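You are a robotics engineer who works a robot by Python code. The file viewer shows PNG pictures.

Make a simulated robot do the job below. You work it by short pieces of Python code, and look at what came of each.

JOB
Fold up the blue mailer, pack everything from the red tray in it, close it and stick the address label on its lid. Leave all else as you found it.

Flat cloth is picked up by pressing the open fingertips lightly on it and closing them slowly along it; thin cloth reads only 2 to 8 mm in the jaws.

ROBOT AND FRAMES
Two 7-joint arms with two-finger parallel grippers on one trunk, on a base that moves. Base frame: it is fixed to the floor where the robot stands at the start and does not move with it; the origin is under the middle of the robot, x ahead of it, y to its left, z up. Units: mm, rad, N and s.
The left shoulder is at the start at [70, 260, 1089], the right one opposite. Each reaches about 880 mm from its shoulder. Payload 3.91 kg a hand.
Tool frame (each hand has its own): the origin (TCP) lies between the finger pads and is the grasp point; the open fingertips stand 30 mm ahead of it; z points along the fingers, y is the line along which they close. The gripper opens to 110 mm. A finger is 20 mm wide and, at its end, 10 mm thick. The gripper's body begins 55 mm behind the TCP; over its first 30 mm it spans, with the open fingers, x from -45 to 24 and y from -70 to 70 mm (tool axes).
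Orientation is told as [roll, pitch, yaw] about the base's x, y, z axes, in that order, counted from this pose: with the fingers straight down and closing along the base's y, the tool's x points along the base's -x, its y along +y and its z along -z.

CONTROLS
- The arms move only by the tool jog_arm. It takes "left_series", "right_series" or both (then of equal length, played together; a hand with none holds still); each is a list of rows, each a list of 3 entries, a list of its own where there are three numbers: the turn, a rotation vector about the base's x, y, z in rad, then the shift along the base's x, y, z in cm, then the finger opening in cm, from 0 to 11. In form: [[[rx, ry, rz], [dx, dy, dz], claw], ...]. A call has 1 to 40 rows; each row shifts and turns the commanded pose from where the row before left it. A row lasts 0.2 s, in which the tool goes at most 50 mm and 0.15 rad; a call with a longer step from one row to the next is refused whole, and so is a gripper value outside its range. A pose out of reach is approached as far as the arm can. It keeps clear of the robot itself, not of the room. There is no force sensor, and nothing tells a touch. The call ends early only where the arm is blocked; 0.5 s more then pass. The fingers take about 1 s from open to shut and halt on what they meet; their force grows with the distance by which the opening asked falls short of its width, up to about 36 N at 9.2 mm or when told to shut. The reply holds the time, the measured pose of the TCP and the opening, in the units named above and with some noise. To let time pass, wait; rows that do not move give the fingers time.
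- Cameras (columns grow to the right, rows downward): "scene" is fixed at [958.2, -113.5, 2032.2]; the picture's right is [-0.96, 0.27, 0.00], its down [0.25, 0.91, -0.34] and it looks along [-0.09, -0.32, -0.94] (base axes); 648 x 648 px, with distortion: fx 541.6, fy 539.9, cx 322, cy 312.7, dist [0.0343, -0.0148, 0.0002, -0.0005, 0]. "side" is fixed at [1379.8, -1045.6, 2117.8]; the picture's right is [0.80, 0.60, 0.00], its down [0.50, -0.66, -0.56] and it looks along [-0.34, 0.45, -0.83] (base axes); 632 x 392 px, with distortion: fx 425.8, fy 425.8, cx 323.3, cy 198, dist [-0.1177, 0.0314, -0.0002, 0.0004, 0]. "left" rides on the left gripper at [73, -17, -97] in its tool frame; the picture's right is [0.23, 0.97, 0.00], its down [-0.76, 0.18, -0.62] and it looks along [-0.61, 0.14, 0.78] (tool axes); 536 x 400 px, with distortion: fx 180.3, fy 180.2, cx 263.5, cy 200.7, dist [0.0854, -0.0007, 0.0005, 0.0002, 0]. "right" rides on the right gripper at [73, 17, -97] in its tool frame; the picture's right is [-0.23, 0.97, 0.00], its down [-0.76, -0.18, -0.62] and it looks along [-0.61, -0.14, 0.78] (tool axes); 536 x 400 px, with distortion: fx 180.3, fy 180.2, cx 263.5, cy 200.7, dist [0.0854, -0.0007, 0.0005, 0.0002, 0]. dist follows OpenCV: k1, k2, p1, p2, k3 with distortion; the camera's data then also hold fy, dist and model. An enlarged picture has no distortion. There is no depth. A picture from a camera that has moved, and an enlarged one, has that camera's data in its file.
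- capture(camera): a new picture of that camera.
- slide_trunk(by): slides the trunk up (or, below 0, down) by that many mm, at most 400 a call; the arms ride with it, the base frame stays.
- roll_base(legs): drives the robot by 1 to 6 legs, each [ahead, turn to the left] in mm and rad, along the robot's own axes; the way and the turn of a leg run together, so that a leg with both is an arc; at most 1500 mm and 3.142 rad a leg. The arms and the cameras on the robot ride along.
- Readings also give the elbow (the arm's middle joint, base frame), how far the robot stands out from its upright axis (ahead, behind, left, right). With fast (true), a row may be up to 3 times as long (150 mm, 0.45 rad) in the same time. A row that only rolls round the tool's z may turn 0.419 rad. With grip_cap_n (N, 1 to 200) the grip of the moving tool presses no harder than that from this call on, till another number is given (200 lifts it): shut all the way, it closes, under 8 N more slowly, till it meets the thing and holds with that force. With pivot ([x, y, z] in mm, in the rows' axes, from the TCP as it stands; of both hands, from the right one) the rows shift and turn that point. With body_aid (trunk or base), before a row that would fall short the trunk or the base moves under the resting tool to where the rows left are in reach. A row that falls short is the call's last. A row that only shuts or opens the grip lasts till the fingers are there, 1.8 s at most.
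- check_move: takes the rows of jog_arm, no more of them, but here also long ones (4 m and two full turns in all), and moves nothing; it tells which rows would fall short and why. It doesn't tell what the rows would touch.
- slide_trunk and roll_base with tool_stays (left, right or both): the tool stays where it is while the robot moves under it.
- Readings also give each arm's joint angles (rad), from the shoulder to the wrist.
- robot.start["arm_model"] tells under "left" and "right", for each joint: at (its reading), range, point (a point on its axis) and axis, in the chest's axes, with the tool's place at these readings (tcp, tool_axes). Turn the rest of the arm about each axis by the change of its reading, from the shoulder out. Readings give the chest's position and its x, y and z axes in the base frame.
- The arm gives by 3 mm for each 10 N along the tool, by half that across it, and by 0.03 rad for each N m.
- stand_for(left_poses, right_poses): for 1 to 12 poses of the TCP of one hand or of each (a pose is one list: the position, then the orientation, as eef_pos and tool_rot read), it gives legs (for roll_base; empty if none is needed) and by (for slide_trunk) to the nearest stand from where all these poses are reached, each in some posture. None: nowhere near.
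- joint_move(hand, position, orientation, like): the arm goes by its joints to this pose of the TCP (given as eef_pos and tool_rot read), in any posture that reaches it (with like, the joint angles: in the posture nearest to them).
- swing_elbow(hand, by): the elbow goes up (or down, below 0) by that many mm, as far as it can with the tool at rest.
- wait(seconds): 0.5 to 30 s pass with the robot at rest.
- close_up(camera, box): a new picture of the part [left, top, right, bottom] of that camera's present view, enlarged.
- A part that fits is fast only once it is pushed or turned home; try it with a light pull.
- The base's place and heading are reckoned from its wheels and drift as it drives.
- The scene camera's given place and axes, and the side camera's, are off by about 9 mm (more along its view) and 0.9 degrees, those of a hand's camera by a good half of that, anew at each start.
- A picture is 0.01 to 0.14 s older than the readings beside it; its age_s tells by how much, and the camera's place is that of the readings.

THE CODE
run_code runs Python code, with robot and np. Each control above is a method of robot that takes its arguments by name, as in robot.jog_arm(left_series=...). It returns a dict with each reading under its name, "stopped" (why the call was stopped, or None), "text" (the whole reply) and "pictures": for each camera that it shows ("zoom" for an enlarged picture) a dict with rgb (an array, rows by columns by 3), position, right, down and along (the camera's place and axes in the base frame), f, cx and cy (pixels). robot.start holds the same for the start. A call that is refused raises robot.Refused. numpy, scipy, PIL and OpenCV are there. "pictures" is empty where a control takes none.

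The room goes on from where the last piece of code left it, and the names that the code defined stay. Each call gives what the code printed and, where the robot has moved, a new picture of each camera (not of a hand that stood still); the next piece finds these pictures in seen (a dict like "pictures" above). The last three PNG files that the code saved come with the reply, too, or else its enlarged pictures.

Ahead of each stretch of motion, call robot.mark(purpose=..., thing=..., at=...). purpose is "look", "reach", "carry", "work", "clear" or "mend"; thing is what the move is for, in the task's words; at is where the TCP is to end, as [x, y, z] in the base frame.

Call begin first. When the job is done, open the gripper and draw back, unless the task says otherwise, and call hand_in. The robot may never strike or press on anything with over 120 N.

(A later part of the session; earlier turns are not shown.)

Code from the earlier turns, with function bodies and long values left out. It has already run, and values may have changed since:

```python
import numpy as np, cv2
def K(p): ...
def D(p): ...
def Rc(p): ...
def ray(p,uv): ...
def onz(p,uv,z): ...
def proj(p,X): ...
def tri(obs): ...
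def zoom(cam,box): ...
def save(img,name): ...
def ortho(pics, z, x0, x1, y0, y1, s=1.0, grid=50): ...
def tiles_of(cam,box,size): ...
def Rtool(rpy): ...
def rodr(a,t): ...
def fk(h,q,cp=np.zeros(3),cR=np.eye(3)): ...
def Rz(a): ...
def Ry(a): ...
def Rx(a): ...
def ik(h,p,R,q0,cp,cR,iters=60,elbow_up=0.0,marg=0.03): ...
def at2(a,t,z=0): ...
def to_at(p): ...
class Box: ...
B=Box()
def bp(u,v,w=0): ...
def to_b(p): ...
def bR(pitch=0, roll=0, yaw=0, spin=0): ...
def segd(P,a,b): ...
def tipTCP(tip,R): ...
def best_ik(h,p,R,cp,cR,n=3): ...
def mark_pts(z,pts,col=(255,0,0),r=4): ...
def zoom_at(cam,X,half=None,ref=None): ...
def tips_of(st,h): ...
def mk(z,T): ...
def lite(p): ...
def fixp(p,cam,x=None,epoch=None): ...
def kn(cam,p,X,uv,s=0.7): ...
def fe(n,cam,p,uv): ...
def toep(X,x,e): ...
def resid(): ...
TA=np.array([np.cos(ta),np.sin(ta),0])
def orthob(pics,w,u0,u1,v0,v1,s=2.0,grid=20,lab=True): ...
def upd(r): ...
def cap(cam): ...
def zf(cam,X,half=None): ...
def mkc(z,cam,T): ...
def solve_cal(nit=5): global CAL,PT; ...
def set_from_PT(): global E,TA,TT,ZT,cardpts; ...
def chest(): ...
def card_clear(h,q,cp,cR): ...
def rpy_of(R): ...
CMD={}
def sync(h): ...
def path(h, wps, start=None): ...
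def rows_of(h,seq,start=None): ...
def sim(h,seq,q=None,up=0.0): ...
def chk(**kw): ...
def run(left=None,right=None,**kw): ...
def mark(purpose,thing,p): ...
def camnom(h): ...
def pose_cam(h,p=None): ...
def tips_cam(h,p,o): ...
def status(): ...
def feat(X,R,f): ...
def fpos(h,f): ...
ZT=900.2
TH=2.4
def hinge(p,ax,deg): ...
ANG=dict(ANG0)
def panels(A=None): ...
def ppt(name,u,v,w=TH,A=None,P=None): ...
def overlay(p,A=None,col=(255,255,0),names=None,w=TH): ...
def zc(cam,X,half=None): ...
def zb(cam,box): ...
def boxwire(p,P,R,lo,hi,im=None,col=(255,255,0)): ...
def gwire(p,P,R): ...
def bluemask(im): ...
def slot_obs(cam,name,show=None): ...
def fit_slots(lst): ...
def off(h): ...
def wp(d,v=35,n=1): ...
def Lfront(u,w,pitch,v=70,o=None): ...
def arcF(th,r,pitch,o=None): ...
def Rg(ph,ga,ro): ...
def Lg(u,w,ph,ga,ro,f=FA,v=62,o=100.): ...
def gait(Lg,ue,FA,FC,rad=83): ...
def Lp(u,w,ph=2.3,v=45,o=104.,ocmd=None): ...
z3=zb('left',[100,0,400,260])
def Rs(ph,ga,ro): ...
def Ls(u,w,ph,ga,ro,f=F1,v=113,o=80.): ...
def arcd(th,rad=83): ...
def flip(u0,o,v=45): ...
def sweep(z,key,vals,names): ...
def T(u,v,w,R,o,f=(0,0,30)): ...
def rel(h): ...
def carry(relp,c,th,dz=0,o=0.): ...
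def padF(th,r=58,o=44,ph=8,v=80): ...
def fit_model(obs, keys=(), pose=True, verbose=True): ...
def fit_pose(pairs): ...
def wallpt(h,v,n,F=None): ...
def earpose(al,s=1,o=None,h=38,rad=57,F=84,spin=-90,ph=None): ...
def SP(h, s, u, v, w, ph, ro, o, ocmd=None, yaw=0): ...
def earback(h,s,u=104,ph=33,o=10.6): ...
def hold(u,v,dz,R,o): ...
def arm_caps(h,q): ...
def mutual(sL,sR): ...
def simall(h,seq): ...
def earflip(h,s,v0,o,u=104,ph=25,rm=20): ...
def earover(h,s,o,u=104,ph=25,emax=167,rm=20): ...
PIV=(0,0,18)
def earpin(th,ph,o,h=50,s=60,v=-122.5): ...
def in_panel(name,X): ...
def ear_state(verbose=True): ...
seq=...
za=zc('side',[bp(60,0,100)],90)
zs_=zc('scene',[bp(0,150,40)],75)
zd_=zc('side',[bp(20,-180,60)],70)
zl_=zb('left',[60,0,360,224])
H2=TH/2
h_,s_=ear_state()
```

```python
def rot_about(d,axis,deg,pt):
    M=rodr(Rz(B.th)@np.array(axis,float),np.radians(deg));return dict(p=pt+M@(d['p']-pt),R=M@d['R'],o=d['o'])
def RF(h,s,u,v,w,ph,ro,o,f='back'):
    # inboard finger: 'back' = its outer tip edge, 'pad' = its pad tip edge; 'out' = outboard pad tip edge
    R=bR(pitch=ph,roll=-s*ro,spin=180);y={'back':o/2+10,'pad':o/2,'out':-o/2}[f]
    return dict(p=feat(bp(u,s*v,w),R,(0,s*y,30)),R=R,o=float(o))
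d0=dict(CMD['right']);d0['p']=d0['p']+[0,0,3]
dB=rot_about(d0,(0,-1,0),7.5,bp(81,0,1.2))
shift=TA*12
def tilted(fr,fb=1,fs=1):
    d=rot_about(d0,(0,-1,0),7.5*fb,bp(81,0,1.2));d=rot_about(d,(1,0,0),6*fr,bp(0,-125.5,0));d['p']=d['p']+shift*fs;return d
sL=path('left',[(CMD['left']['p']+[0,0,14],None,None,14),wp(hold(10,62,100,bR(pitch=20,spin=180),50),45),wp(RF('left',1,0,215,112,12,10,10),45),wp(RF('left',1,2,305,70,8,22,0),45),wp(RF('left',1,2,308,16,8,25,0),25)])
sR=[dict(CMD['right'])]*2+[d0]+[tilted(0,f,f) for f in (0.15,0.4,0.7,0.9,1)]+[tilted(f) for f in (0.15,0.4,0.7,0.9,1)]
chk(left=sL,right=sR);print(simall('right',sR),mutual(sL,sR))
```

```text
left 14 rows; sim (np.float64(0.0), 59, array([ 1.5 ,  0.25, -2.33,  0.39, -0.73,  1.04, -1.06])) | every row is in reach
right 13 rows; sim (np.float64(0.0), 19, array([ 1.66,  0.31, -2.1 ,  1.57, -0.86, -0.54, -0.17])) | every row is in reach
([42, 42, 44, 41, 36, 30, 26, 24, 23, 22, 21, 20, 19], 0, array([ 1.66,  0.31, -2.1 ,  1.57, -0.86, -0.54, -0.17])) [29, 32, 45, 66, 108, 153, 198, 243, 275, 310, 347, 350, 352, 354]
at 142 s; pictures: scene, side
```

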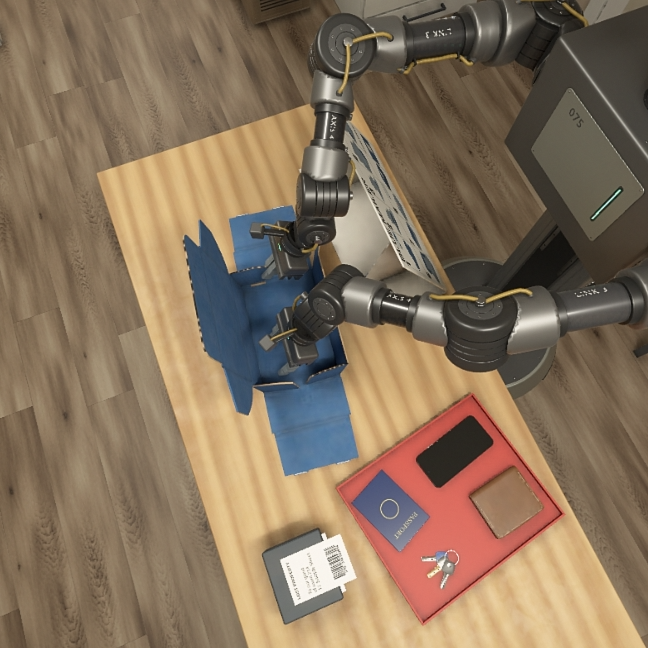

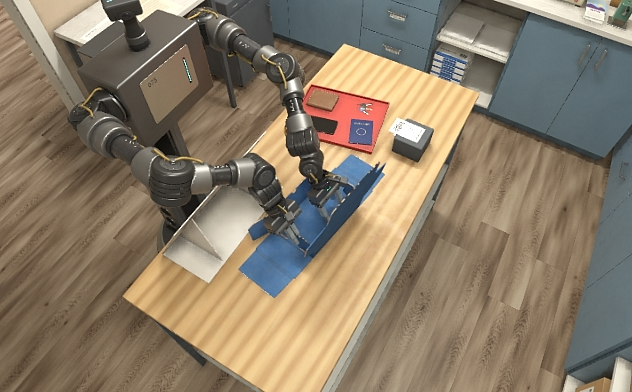

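```python
import inspect
status()
print(len(sL),len(sR))
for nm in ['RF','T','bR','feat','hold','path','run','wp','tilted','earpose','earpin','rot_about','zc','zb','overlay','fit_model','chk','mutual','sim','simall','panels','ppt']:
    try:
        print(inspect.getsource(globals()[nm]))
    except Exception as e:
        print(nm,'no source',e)
p=cap('scene'); save(p['rgb'],'a.png')
p2=cap('side'); save(p2['rgb'],'b.png')
```

```text
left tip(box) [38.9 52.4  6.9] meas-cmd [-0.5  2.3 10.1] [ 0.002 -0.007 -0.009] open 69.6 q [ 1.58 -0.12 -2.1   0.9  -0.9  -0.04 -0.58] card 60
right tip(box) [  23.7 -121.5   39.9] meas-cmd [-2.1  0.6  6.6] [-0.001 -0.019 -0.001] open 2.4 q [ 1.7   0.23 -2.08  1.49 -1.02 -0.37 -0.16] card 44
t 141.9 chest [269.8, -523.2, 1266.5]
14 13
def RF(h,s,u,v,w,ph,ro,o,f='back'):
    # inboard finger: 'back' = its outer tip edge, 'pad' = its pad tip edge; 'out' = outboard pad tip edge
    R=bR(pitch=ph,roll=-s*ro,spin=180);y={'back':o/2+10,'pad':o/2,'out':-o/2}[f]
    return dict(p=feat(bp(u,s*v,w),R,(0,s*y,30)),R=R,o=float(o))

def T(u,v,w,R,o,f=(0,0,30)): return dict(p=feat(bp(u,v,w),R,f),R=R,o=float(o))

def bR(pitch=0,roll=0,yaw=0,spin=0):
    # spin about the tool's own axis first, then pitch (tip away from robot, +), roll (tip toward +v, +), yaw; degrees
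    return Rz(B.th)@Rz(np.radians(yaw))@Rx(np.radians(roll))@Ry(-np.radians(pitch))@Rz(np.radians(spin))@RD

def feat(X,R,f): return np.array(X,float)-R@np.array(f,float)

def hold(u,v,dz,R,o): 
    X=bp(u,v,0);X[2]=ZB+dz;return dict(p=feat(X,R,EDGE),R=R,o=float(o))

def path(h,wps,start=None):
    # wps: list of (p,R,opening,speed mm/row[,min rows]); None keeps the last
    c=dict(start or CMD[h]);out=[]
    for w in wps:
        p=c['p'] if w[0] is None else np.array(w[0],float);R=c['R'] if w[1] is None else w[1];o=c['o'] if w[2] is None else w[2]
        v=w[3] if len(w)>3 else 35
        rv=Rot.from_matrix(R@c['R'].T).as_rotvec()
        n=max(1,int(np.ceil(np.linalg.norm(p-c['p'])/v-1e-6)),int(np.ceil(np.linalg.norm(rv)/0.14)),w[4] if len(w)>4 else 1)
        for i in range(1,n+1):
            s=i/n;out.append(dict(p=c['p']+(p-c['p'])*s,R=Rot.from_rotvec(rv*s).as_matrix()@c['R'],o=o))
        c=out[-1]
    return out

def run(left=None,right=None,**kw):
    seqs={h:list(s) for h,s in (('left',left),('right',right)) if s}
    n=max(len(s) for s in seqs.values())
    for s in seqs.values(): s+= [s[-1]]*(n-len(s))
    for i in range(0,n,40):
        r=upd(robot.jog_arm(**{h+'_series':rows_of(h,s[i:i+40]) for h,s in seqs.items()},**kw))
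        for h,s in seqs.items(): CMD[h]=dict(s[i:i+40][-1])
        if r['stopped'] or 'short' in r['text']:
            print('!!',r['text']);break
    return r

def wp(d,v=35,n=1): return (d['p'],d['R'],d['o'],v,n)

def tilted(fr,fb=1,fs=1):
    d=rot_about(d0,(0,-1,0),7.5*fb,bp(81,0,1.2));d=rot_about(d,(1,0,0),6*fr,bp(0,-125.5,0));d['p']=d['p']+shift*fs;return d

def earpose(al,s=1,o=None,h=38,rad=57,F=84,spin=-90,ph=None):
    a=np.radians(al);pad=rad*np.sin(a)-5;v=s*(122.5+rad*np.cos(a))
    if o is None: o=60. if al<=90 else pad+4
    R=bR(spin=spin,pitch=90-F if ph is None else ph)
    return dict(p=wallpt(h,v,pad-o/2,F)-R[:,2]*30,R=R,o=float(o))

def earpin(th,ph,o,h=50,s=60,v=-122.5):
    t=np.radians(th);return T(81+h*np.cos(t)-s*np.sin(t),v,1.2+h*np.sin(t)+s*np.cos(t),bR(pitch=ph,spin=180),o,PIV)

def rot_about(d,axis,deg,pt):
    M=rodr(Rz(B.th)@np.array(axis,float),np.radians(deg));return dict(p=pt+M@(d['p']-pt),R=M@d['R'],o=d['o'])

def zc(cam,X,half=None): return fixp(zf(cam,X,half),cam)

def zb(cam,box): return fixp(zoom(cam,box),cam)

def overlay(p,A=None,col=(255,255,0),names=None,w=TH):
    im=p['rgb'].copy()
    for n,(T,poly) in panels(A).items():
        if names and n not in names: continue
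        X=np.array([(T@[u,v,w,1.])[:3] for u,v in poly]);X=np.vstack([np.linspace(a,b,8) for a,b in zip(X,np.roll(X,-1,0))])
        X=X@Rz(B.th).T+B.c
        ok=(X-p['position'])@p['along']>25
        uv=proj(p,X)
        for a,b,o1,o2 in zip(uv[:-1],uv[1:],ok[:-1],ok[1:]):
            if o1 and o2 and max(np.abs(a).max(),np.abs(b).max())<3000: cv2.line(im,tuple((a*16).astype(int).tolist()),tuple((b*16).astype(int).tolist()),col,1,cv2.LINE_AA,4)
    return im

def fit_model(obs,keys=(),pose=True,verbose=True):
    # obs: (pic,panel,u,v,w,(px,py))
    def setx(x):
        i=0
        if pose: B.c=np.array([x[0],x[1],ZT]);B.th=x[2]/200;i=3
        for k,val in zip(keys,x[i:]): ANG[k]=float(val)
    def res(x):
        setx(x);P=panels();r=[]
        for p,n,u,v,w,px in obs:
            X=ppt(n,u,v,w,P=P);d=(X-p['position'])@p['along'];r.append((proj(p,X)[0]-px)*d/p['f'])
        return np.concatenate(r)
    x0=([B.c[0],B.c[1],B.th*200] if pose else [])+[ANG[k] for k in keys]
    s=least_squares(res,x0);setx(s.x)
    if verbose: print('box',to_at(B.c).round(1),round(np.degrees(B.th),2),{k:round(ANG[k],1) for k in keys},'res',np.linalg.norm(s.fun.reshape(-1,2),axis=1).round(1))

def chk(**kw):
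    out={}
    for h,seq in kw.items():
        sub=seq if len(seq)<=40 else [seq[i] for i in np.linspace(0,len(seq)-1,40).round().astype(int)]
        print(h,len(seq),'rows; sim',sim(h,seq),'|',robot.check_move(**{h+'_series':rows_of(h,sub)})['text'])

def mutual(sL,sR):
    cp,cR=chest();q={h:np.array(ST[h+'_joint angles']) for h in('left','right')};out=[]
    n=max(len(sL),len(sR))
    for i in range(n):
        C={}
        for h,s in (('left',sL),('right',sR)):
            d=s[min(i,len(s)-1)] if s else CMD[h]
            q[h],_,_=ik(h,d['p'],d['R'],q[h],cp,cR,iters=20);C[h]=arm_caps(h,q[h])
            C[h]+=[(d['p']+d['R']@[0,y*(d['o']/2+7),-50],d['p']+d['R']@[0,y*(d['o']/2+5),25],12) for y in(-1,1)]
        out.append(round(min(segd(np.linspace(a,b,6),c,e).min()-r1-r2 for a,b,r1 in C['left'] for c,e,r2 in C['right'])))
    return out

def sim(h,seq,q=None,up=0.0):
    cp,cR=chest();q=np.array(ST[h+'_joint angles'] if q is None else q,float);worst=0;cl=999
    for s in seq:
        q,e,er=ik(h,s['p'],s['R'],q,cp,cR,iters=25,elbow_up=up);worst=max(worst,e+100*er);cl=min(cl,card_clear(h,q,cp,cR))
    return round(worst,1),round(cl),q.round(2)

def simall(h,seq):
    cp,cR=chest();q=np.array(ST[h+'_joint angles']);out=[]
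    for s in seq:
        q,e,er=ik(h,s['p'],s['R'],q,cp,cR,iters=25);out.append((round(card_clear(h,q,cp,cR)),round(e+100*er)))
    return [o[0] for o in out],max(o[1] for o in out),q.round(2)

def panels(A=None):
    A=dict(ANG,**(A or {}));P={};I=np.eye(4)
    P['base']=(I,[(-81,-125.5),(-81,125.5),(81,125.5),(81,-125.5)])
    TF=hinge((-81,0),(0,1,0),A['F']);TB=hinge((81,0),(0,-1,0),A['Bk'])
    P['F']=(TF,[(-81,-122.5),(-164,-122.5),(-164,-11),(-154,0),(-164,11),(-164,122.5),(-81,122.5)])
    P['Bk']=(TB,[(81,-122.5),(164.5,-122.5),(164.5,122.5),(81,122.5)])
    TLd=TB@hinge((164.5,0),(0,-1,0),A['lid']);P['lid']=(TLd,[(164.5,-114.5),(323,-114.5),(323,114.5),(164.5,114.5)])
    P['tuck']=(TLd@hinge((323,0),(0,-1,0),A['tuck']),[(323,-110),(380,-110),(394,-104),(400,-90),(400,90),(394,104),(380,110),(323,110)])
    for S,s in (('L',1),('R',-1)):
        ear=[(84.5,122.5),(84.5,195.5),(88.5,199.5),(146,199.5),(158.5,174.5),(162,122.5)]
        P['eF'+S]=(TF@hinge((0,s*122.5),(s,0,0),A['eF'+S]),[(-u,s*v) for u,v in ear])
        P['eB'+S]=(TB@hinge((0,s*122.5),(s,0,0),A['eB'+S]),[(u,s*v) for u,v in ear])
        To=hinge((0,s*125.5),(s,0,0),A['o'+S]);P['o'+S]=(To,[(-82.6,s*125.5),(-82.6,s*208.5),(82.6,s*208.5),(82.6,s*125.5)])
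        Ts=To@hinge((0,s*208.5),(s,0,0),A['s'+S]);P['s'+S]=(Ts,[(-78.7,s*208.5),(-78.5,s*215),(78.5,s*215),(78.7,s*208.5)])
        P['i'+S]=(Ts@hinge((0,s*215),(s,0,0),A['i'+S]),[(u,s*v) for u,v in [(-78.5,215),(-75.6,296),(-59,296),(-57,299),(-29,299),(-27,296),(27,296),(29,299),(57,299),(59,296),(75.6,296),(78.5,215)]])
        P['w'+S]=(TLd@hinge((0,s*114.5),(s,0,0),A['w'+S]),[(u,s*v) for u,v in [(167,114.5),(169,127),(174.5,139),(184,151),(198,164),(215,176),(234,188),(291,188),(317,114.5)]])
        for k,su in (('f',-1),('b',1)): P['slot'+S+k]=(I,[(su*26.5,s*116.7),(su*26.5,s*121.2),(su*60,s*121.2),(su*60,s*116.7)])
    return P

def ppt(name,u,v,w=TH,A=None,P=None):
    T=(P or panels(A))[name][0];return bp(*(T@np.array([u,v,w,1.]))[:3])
at 142 s; pictures: a.png, b.png
```

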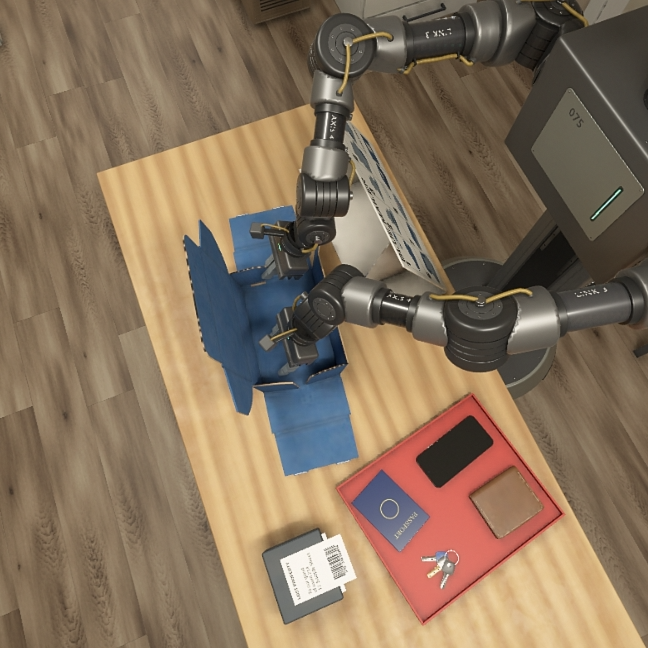

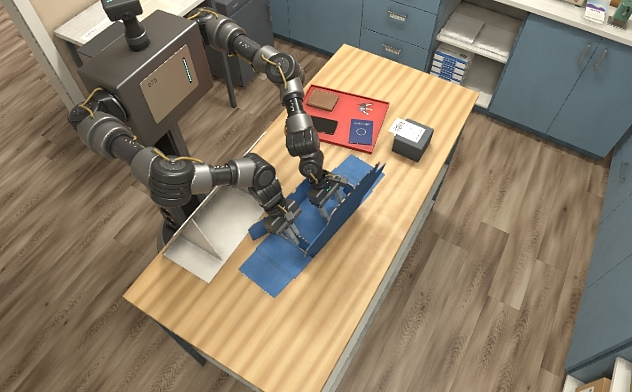

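```python
def tipb(d): return to_b(d['p']+d['R'][:,2]*30).round(1)
for d in sL: print('L',tipb(d),round(d['o'],1),np.degrees(rpy_of(d['R'])).round(0))
for d in sR: print('R',tipb(d),round(d['o'],1),np.degrees(rpy_of(d['R'])).round(0))
print(ANG)
z1=zc('scene',[bp(0,0,60)],half=330) if False else zb('scene',[170,180,400,490])
save(overlay(z1),'a.png')
z2=zb('side',[220,140,410,310]); save(overlay(z2),'b.png')
pr=cap('right'); save(pr['rgb'],'c.png')
```

```text
L [39.2 50.2 10.7] 70.0 [   0.   25. -177.]
L [32.6 54.1 42.4] 50.0 [  -0.   23. -178.]
L [26.  58.1 74.2] 50.0 [  -0.   22. -179.]
L [ 19.4  62.  105.9] 50.0 [  0.  20. 180.]
L [ 14.6 104.  106.7] 10.0 [   3.   18. -179.]
L [  9.7 145.9 107.5] 10.0 [   5.   16. -179.]
L [  4.9 187.8 108.4] 10.0 [   8.   14. -178.]
L [  0.  229.8 109.4] 10.0 [  10.   12. -178.]
L [  0.7 257.9  94.9] 0.0 [  14.   10. -178.]
L [  1.3 286.1  80.5] 0.0 [  18.    9. -177.]
L [  2.  314.3  66.3] 0.0 [  22.    7. -177.]
L [  2.  315.2  48.1] 0.0 [  23.    7. -177.]
L [  2.  316.1  29.9] 0.0 [  24.    7. -177.]
L [  2.  317.1  11.8] 0.0 [  25.    7. -177.]
R [  25.3 -122.1   33. ] 0.0 [  -0.   30. -180.]
R [  25.3 -122.1   33. ] 0.0 [  -0.   30. -180.]
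R [  25.3 -122.1   36. ] 0.0 [  -0.   30. -180.]
R [  26.5 -121.8   34.9] 0.0 [   0.   31. -180.]
R [  28.3 -121.4   33.1] 0.0 [   0.   33. -180.]
R [  30.7 -120.8   30.8] 0.0 [   0.   35. -180.]
R [  32.3 -120.5   29.3] 0.0 [   0.   37. -180.]
R [  33.1 -120.3   28.5] 0.0 [   0.   37. -180.]
R [  33.1 -120.8   28.5] 0.0 [ -1.  37. 180.]
R [  33.1 -121.5   28.6] 0.0 [ -3.  37. 178.]
R [  33.1 -122.4   28.7] 0.0 [ -5.  37. 177.]
R [  33.1 -123.    28.7] 0.0 [ -7.  37. 176.]
R [  33.1 -123.3   28.7] 0.0 [ -7.  37. 176.]
{'F': 79.93878624021808, 'Bk': 79.36971226659409, 'eFL': 84.1418018719392, 'eFR': -21.360648968268283, 'eBL': 81.18414734118892, 'eBR': 90, 'oL': 0, 'oR': 0, 'sL': 0, 'sR': 0, 'iL': 0, 'iR': 0, 'lid': -0.7793785465213264, 'wL': 0, 'wR': 0, 'tuck': 0}
at 142 s; pictures: a.png, b.png, c.png
```

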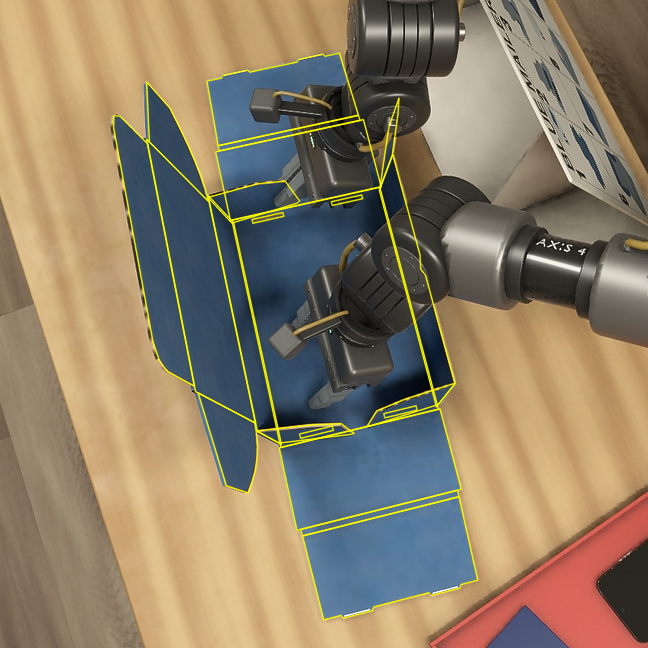

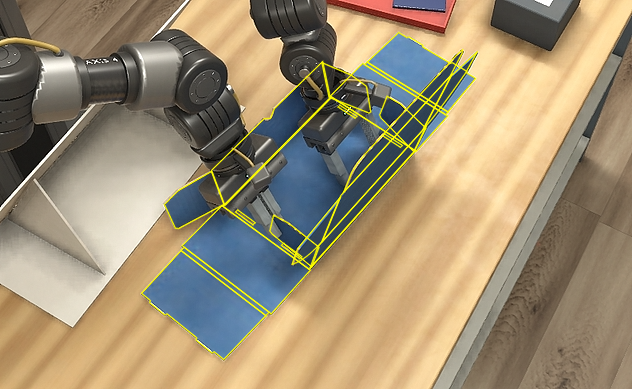

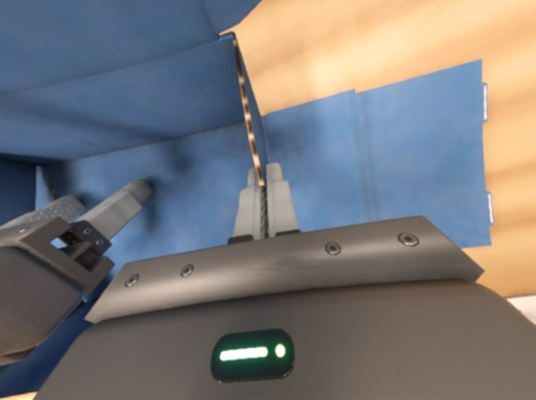

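```python
mark('reach','blue mailer left side wall',sL[-1]['p'])
r=run(left=sL,right=sR,grip_cap_n=200)
status()
z1=zb('scene',[170,180,400,490]); save(z1['rgb'],'a.png')
z2=zb('side',[220,120,430,310]); save(z2['rgb'],'b.png')
pl=cap('left'); save(pl['rgb'],'c.png')
```

```text
left tip(box) [  0.3 319.5  12.9] meas-cmd [-1.7  2.4  1.1] [ 0.003  0.001 -0.003] open 0.1 q [ 1.52  0.28 -2.3   0.46 -0.74  0.99 -1.06] card 267
right tip(box) [  32.5 -123.    33.1] meas-cmd [-0.9  0.5  4.3] [-0.011 -0.011  0.004] open 1.8 q [ 1.66  0.3  -2.1   1.58 -0.88 -0.56 -0.16] card 21
t 145.8 chest [271.4, -523.0, 1268.6]
at 146 s; pictures: scene, right, left, side, a.png, b.png, c.png
```

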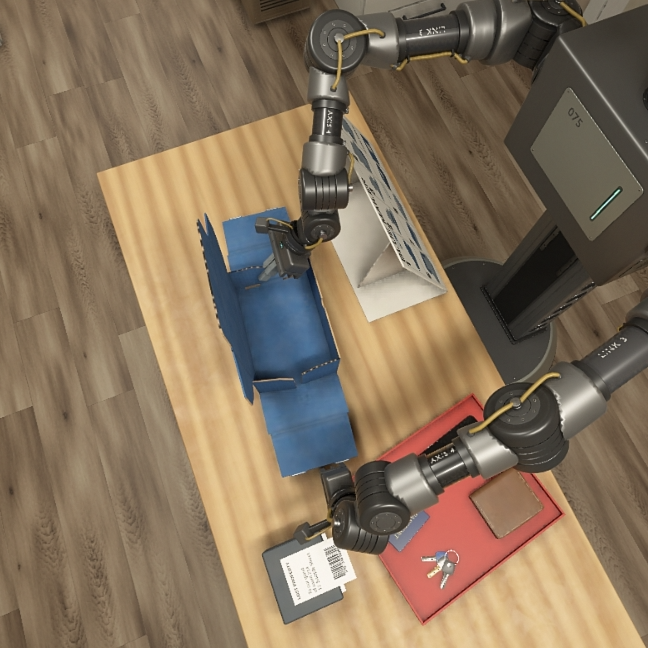

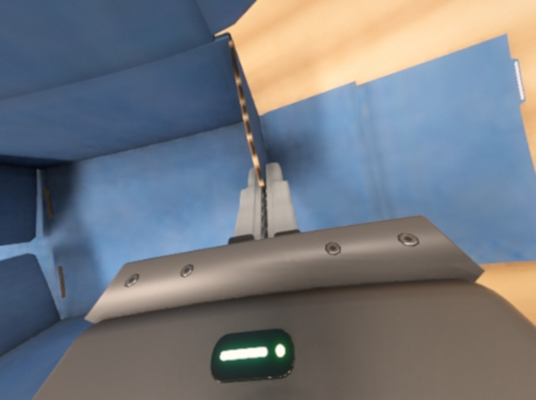

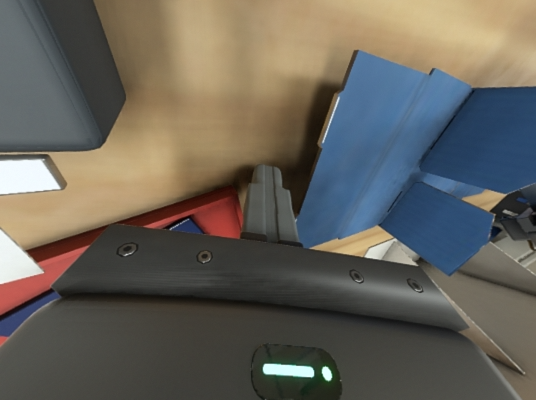

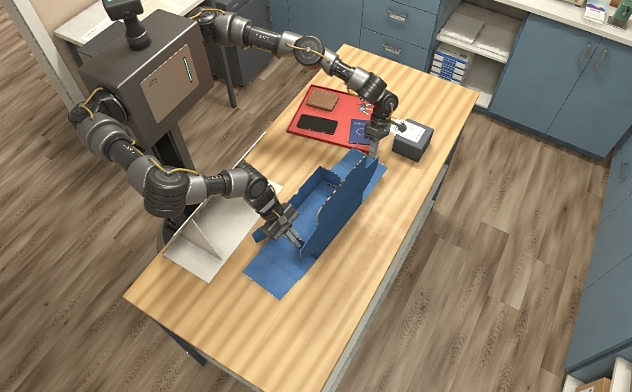

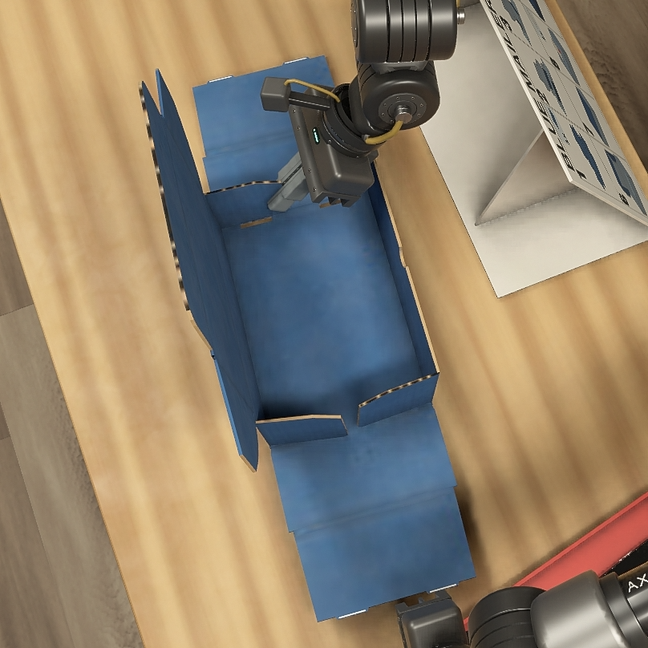

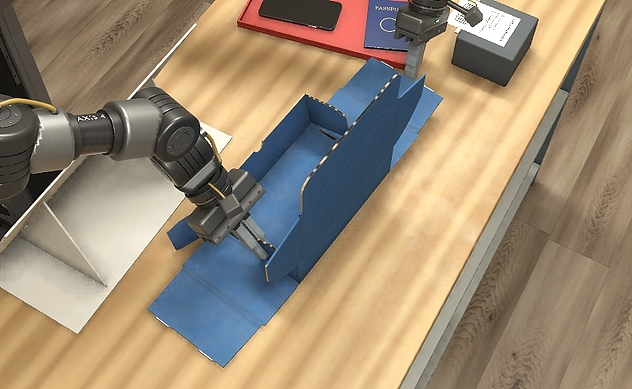

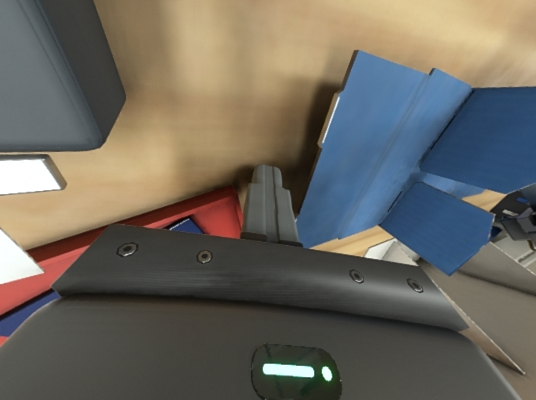

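```python
zs=zb('scene',[245,365,365,485]); save(zs['rgb'],'a.png')
zd=zb('side',[320,140,400,200]); save(zd['rgb'],'b.png')
zl=zb('left',[280,30,530,280]); save(zl['rgb'],'c.png')
print(zs['rgb'].shape,zd['rgb'].shape,zl['rgb'].shape)
```

```text
(648, 648, 3) (389, 632, 3) (396, 536, 3)
at 146 s; pictures: a.png, b.png, c.png
```

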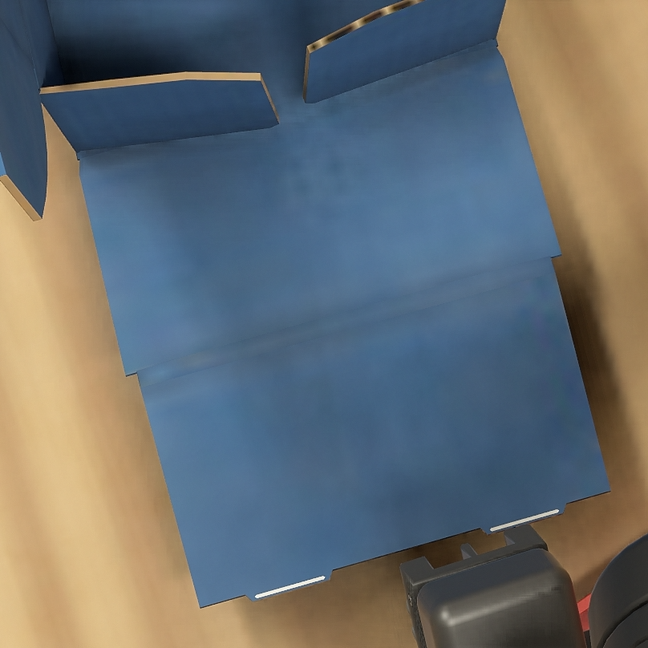

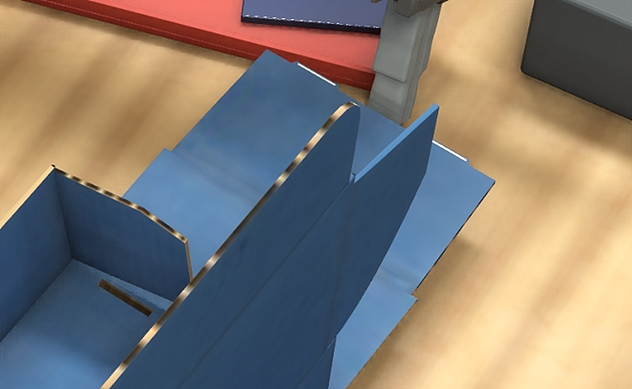

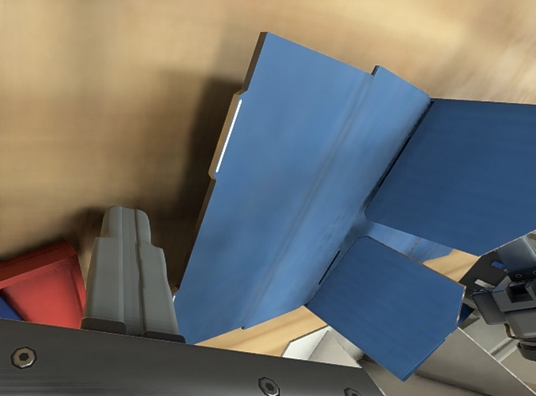

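```python
for nm,obs in dict(tipB=[(zs,(200,607)),(zd,(495,181)),(zl,(267,32))],tipF=[(zs,(610,490)),(zd,(267,50))],
   shB=[(zs,(127,375)),(zd,(416,297)),(zl,(378,66))],shF=[(zs,(562,255)),(zd,(165,150)),(zl,(243,329))],
   hB=[(zs,(78,159)),(zl,(431,99))],
   eFtipTop=[(zs,(307,50)),(zd,(187,240)),(zl,(463,286))],eFtipBot=[(zs,(306,101)),(zl,(366,236))],eFhingeTop=[(zd,(54,168)),(zl,(403,380))],
   eBtipTop=[(zs,(260,77)),(zl,(477,257))],eBtipBot=[(zs,(277,124)),(zl,(366,216))]).items():
    X,e=tri(obs);print(nm,to_b(X).round(1),e)
```

```text
tipB [ 80.4 298.9  39.1] [0.7, 0.5, 1.2]
tipF [-71.3 295.1  41.8] [0.2, 0.2]
shB [ 88.8 213.1  30.9] [0.7, 1.0, 1.6]
shF [-76.5 208.5  32.6] [0.7, 0.1, 0.8]
hB [ 90.3 129.2  24.6] [0.5, 0.5]
eFtipTop [ -1.5 126.   96.3] [0.6, 1.0, 0.9]
eFtipBot [  2.5 130.9  38.5] [0.9, 0.9]
eFhingeTop [-79.1 115.  106.3] [0.3, 0.3]
eBtipTop [ 17.2 129.9  91.7] [0.2, 0.2]
eBtipBot [ 15.3 135.6  32.9] [1.2, 1.2]
at 146 s; pictures: none, as the robot has not moved
```

```python
from scipy.optimize import minimize
sR_untilt=[tilted(f) for f in (1,0.75,0.5,0.25,0)]
Bold=(B.c.copy(),B.th)
B.c=bp(12.3,2.5,0);B.c[2]=ZT;B.th+=np.radians(1.5);ANG['Bk']=87.;ANG['eBR']=88.5
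print(to_at(B.c),np.degrees(B.th))
LK=[83,6.5,81]
def chain(th):
    P=[np.array([125.5,1.2])];a=0
    for l,t in zip(LK,th): a+=t;P.append(P[-1]+l*np.array([np.cos(a),np.sin(a)]))
    return np.array(P)
def fingers(v,w,ro,o):
    # (v,w): inboard finger's pad tip edge; returns convex boxes (centre, ex, ez, hx, hz)
    r=np.radians(ro);up=np.array([np.sin(r),np.cos(r)]);out=np.array([np.cos(r),-np.sin(r)]);p=np.array([v,w]);bx=[]
    for y0,y1,z0,z1 in ((-10,0,0,22),(-15,0,22,85),(o,o+10,0,22),(o,o+15,22,85),(o/2-70,o/2+70,85,120)):
        bx.append((p+out*(y0+y1)/2+up*(z0+z1)/2,out,up,(y1-y0)/2,(z1-z0)/2))
    return bx
def sdbox(X,b):
    c,ex,ez,hx,hz=b;q=np.abs(np.stack([(X-c)@ex,(X-c)@ez],-1))-[hx,hz]
    return np.linalg.norm(np.maximum(q,0),axis=1)+np.minimum(q.max(1),0)
def samples(th):
    P=chain(th);return np.vstack([np.linspace(P[0],P[1],84)[:-1],np.linspace(P[1],P[2],7)[:-1],np.linspace(P[2],P[3],163)])
def roll_sim(wps,mu=0.,th0=(0.2,0,0),ks=(1,1,1),step=2.,draw=None):
    th=np.array(th0,float);mx=th.copy();out=[];prev=None;ks=np.array(ks,float)
    for a,b in zip(wps[:-1],wps[1:]):
        a=np.array(a,float);b=np.array(b,float);n=int(max(np.linalg.norm(b[:2]-a[:2]),abs(b[3]-a[3]),abs(b[2]-a[2]))/step)+1
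        for i in range(1,n+1):
            g=a+(b-a)*i/n;bx=fingers(*g)
            def el(t):
                m=np.maximum(mx,t);e0=np.radians(26.)
                # energy of a hardening crease
                rest=np.maximum(0,0.62*mx-np.radians(16))
                return np.where(t<=np.maximum(mx,e0),0.5*(t-rest)**2,0.5*(np.maximum(mx,e0)-rest)**2+(np.maximum(mx,e0)-rest)*(t-np.maximum(mx,e0))+0.19*(t-np.maximum(mx,e0))**2)
            def E(t):
                X=samples(t);e=(ks*el(t)).sum()+20*max(0,t[0]-np.radians(90.5))**2
                for j,b_ in enumerate(bx): e+=0.02*max(0,1.2-sdbox(X,b_).min())**2
                if prev:
                    for j,k_,loc,N,tan in prev:
                        c,ex,ez,_,_=bx[j];d=X[k_]-(c+ex*loc[0]+ez*loc[1]);e+=mu*N*np.sqrt((d@tan)**2+0.05)
                return e
            th=minimize(E,th,method='Nelder-Mead',options=dict(xatol=1e-4,fatol=1e-8,initial_simplex=np.vstack([th,th+np.eye(3)*0.01]))).x
            mx=np.maximum(mx,th);X=samples(th);prev=[]
            for j,b_ in enumerate(bx):
                sd=sdbox(X,b_);k_=sd.argmin()
                if sd[k_]<1.2:
                    c,ex,ez,_,_=b_;nn=np.array([sdbox(X[k_:k_+1]+dd,b_)[0]-sd[k_] for dd in np.eye(2)*1e-3]);nn/=np.linalg.norm(nn)+1e-12
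                    if 1<k_<len(X)-2:
                        tt=X[k_+1]-X[k_-1];tt/=np.linalg.norm(tt)
                    else: tt=np.array([-nn[1],nn[0]])
                    prev.append((j,k_,((X[k_]-c)@ex,(X[k_]-c)@ez),0.04*(1.2-sd[k_]),tt))
        out.append((b,th.copy(),[(j,int(k_),round(N*1000,1)) for j,k_,_,N,_ in prev]))
    return out
def draw_roll(outs,name):
    S=1.0;W=330;H=260;cols=6;n=max(len(o) for o in outs);im=np.full((H*((n+cols-1)//cols),W*cols,3),255,np.uint8)
    for oi,out in enumerate(outs):
      for i,(g,th,c) in enumerate(out):
        ox=(i%cols)*W;oy=(i//cols)*H+H-10;f=lambda p:(int(ox+p[0]*S-10),int(oy-p[1]*S))
        cv2.line(im,f((20,0)),f((320,0)),(0,0,0),1);cv2.line(im,f((122.5,0)),f((122.5,83)),(150,150,255),1)
        for c_,ex,ez,hx,hz in fingers(*g): cv2.polylines(im,[np.array([f(c_+ex*hx*a+ez*hz*b) for a,b in((1,1),(1,-1),(-1,-1),(-1,1))])],True,(90,90,90),1)
        cv2.polylines(im,[np.array([f(p) for p in chain(th)])],False,[(0,0,255),(255,0,0),(0,160,0)][oi],1)
    save(im,name)
def backpt(v,w,ro,o):
    r=np.radians(ro);return (v+10*np.cos(r),w-10*np.sin(r),ro,o)
W1=[backpt(*x) for x in [(290,17,25,0),(282,19,25,0),(276,39,25,0),(242,90,25,0),(217,112,25,0),(205,117,25,10),(166,133,22,40),(125,137,18,62),(84,126,15,62),(62,96,15,62),(60,87,15,62)]]+[(75,40,0,52),(119,40,0,8)]
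o0=roll_sim(W1,0.);o1=roll_sim(W1,0.7)
for a,b in zip(o0,o1): print(a[0].round(0),np.degrees(a[1]).round(0),a[2],'|',np.degrees(b[1]).round(0),b[2])
draw_roll([o0,o1],'a.png')
```

```text
[ 879.007 -577.319  900.2  ] 1.396711205825372
[291.  15.  25.   0.] [4. 9. 9.] [(0, 251, np.float64(7.7)), (1, 251, np.float64(5.4))] | [4. 9. 9.] [(0, 251, np.float64(7.8)), (1, 251, np.float64(2.9))]
[285.  35.  25.   0.] [11. 10.  9.] [(0, 251, np.float64(4.6)), (1, 251, np.float64(3.0))] | [11.  9.  9.] [(0, 251, np.float64(4.7)), (1, 251, np.float64(3.1))]
[251.  86.  25.   0.] [26. 16. 15.] [(0, 251, np.float64(3.3)), (1, 251, np.float64(0.7))] | [26. 16. 15.] [(0, 251, np.float64(3.3)), (1, 251, np.float64(0.8))]
[226. 108.  25.   0.] [37. 18. 16.] [(0, 209, np.float64(4.4)), (1, 251, np.float64(2.6))] | [37. 18. 16.] [(0, 209, np.float64(6.5)), (1, 251, np.float64(3.0))]
[214. 113.  25.  10.] [42. 18. 17.] [(1, 248, np.float64(3.8))] | [39. 21. 19.] [(0, 206, np.float64(5.9))]
[175. 129.  22.  40.] [59. 19. 17.] [(0, 198, np.float64(5.6))] | [59. 19. 17.] [(0, 197, np.float64(5.6))]
[135. 134.  18.  62.] [73. 23. 21.] [(0, 201, np.float64(6.8))] | [75. 21. 19.] [(0, 197, np.float64(6.3))]
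[ 94. 123.  15.  62.] [88. 28. 24.] [(0, 199, np.float64(7.9))] | [89. 27. 23.] [(0, 196, np.float64(7.8))]
[72. 93. 15. 62.] [86. 49. 41.] [(0, 199, np.float64(10.1)), (2, 76, np.float64(0.5))] | [91. 48. 36.] [(0, 185, np.float64(11.5))]
[70. 84. 15. 62.] [87. 52. 45.] [(0, 198, np.float64(11.0)), (2, 67, np.float64(5.6))] | [91. 53. 41.] [(0, 188, np.float64(11.9))]
[75. 40.  0. 52.] [90. 71. 66.] [(0, 218, np.float64(11.1)), (2, 60, np.float64(2.4)), (3, 83, np.float64(7.9))] | [90. 74. 63.] [(0, 217, np.float64(11.5)), (2, 60, np.float64(0.9)), (3, 83, np.float64(5.9))]
[119.  40.   0.   8.] [89. 90. 90.] [(0, 134, np.float64(15.0)), (1, 89, np.float64(15.0)), (2, 60, np.float64(11.9)), (3, 83, np.float64(21.0))] | [89. 85. 96.] [(0, 135, np.float64(14.8)), (1, 89, np.float64(14.8)), (2, 60, np.float64(11.0)), (3, 83, np.float64(19.8))]
at 146 s; pictures: a.png
```

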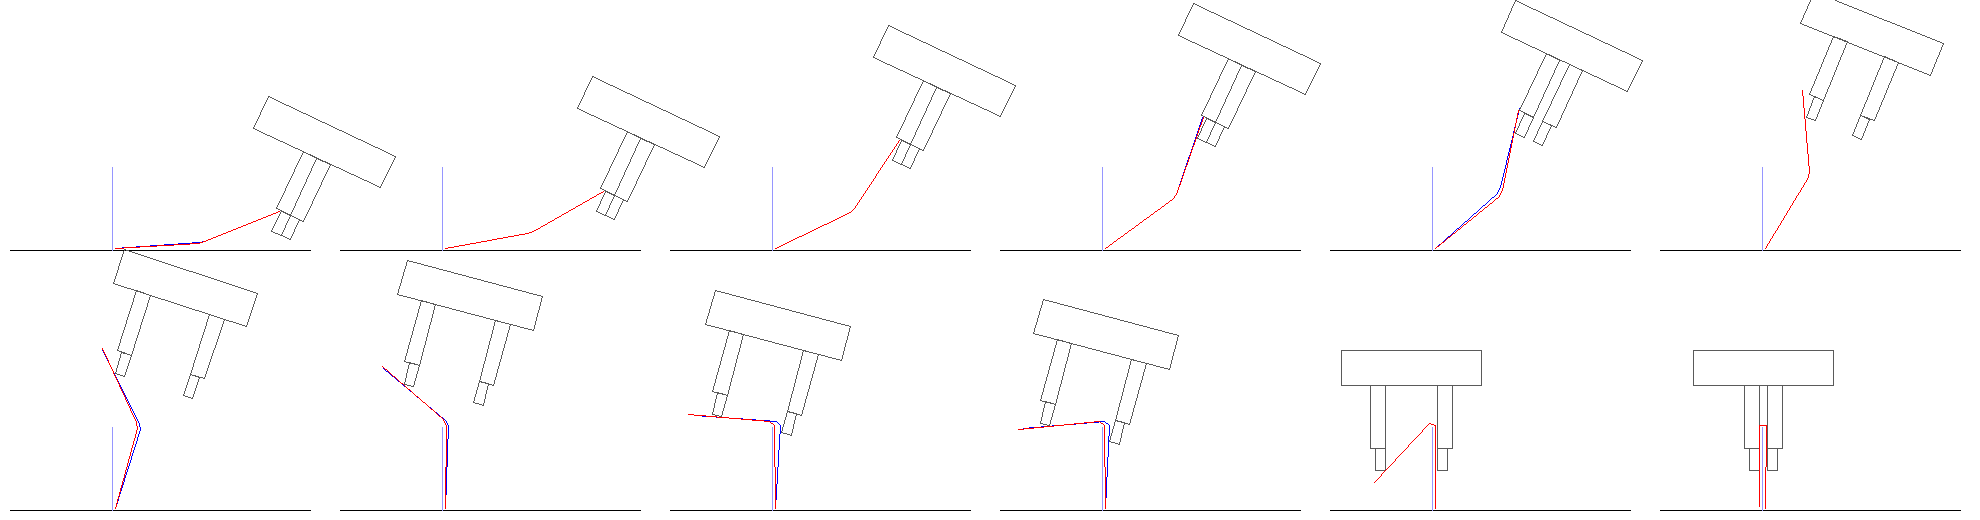

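```python
PH=12;U0=-2
def LF(v,w,ro,o,f='back',u=None,ph=None): return RF('left',1,U0 if u is None else u,v,w,PH if ph is None else ph,ro,o,f)
pts=[(297,14,25,0),(288,18,25,0),(284,20,25,0),(281,25,25,0),(278,33,25,0),(273,46,25,0),(260,69,25,0),(242,90,25,0),(218,110,25,0),(194,122,24,20),(166,133,22,40),(145,136,20,55),(125,137,18,66),(104,133,16,70),(84,126,15,70)]
sL=[LF(*p) for p in pts]
sL=path('left',[wp(d,45) for d in sL])
sR=[sR_untilt[0]]*2+sR_untilt[1:]
print(np.linalg.norm(sR[0]['p']-CMD['right']['p']))
chk(left=sL,right=sR);print(simall('left',sL));print(mutual(sL,sR))
for d in sL[::3]+[sL[-1]]: print(tipb(d),'cam',to_b(d['p']+d['R']@[77,-17,-108]).round(0))
```

```text
0.0
left 15 rows; sim (np.float64(0.0), 170, array([ 1.72,  0.19, -1.87,  1.01, -1.08,  0.32, -0.76])) | every row is in reach
right 6 rows; sim (np.float64(0.0), 20, array([ 1.67,  0.23, -2.11,  1.52, -0.97, -0.53, -0.14])) | every row is in reach
([296, 299, 299, 301, 304, 299, 282, 264, 243, 230, 214, 202, 191, 179, 170], 0, array([ 1.72,  0.19, -1.87,  1.01, -1.08,  0.32, -0.76]))
[344, 335, 328, 322, 317, 310, 300, 287, 265, 241, 214, 194, 174, 153, 133]
[ -2.  306.1   9.8] cam [ 45. 385. 139.]
[ -2.  290.1  20.8] cam [ 45. 369. 150.]
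[ -2.  269.1  64.8] cam [ 45. 348. 194.]
[ -2.  212.3 113.9] cam [ 45. 289. 245.]
[ -2.  165.9 123.7] cam [ 45. 229. 262.]
[ -2.  127.5 114.4] cam [ 45. 183. 256.]
at 146 s; pictures: scene, side
```

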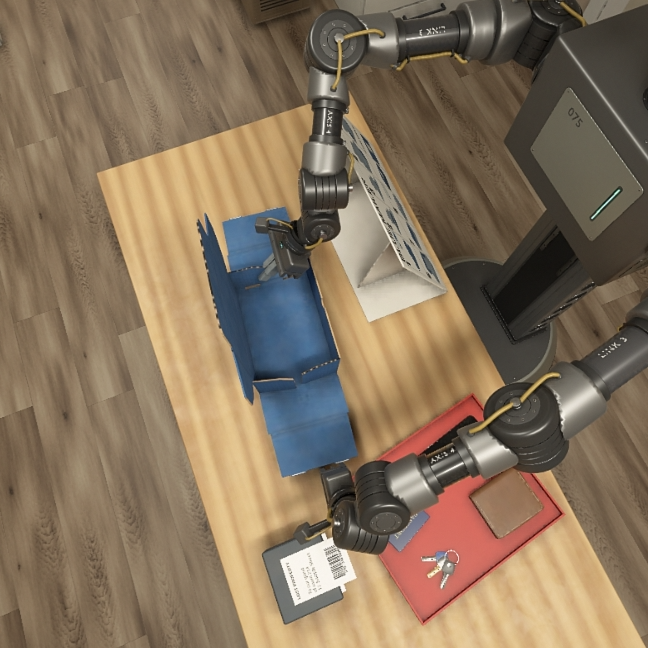

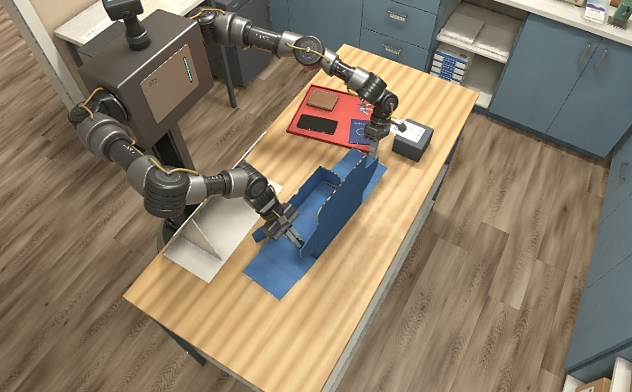

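```python
mark('work','blue mailer left side wall',sL[-1]['p'])
r=run(left=sL,right=sR)
status()
def look3(sb=[170,200,400,470],db=[230,130,420,300],cam='left'):
    global z1,z2,z3
    z1=zb('scene',sb);z2=zb('side',db);z3=fixp(cap(cam),cam)
    save(z1['rgb'],'a.png');save(z2['rgb'],'b.png');save(z3['rgb'],'c.png')
look3()
```

```text
left tip(box) [ -3.9 129.2 115.8] meas-cmd [-1.9  1.6  1.4] [ 0.003 -0.001  0.002] open 69.9 q [ 1.73  0.2  -1.88  1.04 -1.07  0.32 -0.74] card 168
right tip(box) [  18.2 -122.    33.5] meas-cmd [0.2 1.3 4.8] [ 0.004 -0.013 -0.004] open 1.9 q [ 1.67  0.23 -2.11  1.52 -0.98 -0.55 -0.13] card 24
t 149.3 chest [271.1, -523.1, 1268.6]
at 149 s; pictures: scene, right, left, side, a.png, b.png, c.png
```

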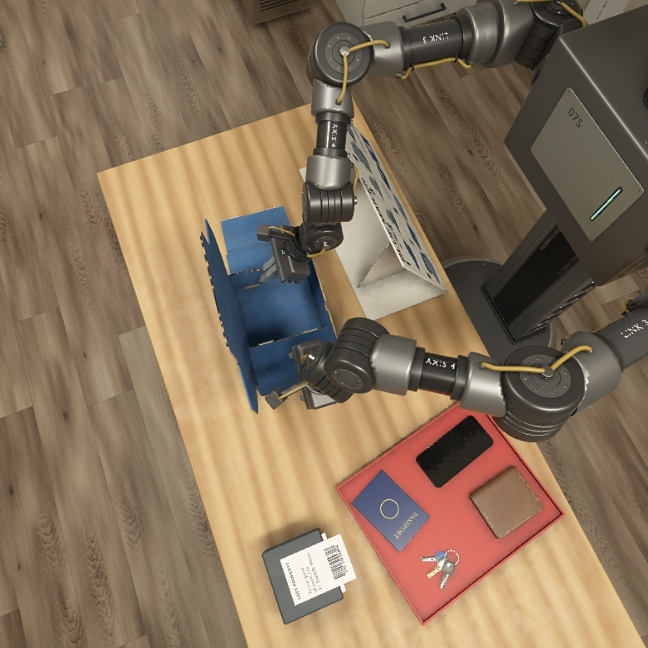

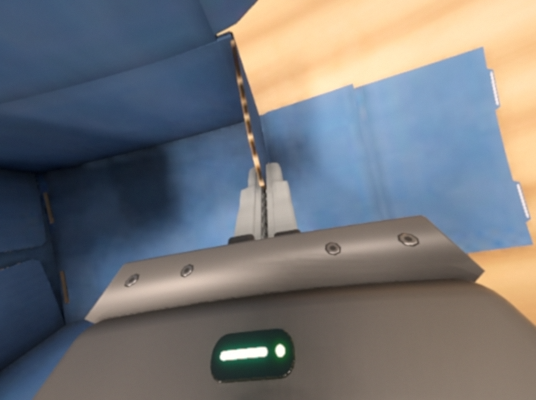

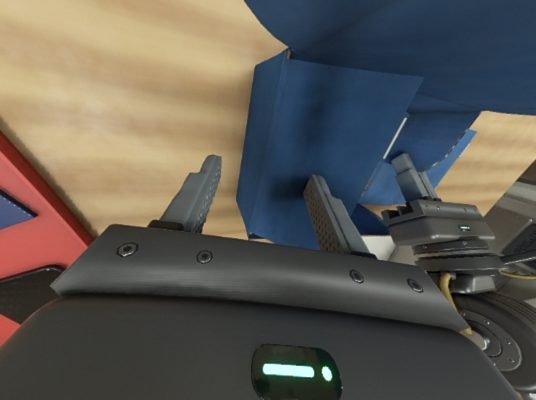

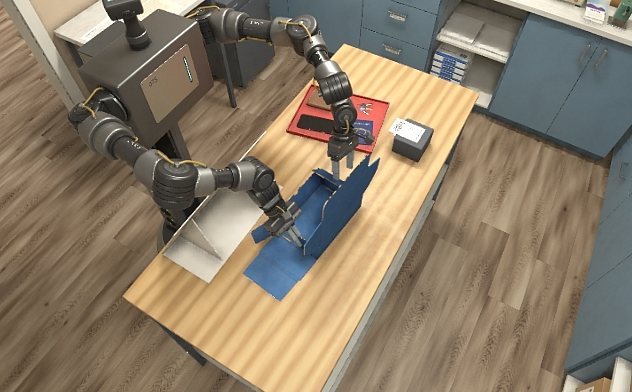

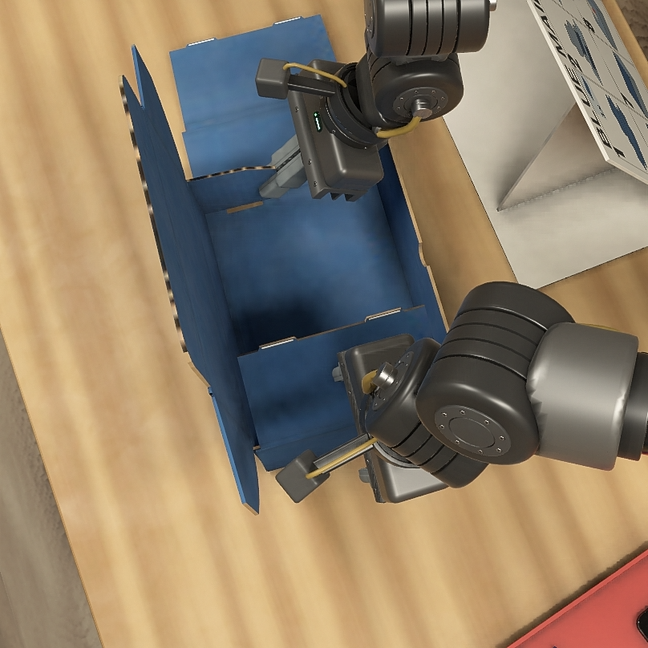

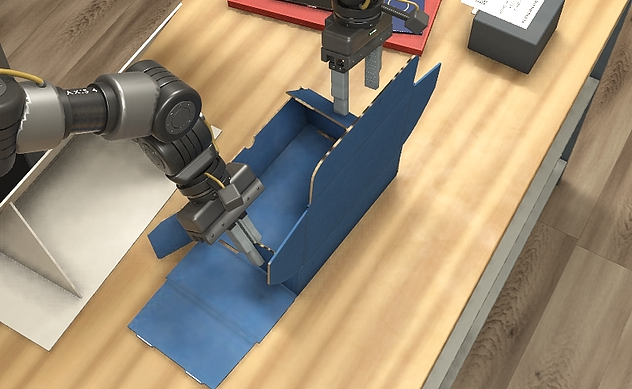

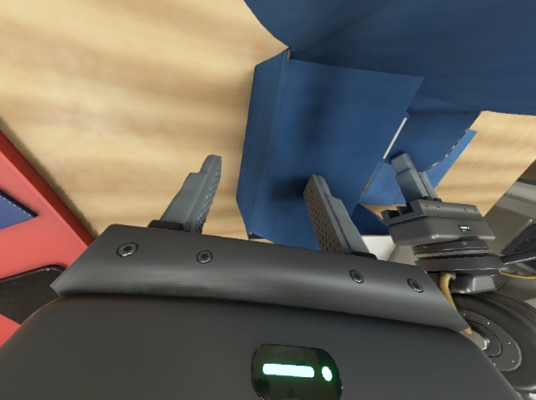

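```python
obs=[(z1,'iR',75.6,-296,TH,(170,51)),(z1,'iR',-75.6,-296,TH,(321,15)),(z1,'oR',82.6,-208.5,TH,(181,132)),
     (z2,'iR',-75.6,-296,TH,(128,326)),(z2,'oR',-82.6,-208.5,TH,(167,275)),(z2,'oR',82.6,-208.5,TH,(264,340)),
     (z1,'iL',75.6,296,0,(238,357)),(z1,'iL',-75.6,296,0,(425,306)),(z1,'oL',82.6,208.5,0,(254,449)),(z1,'oL',82.6,125.5,0,(267,471)),
     (z3,'iL',75.6,296,0,(423,77)),(z3,'oL',82.6,208.5,0,(287,49)),(z3,'oL',82.6,125.5,0,(255,66)),(z3,'oL',-82.6,125.5,0,(237,200))]
ANG.update(oL=88,sL=28,iL=24)
fit_model(obs,['oL','iL'])
save(overlay(z1,w=TH/2),'a.png');save(overlay(z2,w=TH/2),'b.png');zl=zb('left',[200,20,480,280]);save(overlay(zl,names=['oL','sL','iL','Bk','F','wL'],w=0),'c.png')
```

```text
box [ 877.4 -578.9  900.2] 1.79 {'oL': 92.2, 'iL': 14.3} res [1.7 1.  1.1 0.5 2.4 7.1 0.8 0.5 1.1 1.8 0.7 2.9 2.  4.3]
at 149 s; pictures: a.png, b.png, c.png
```

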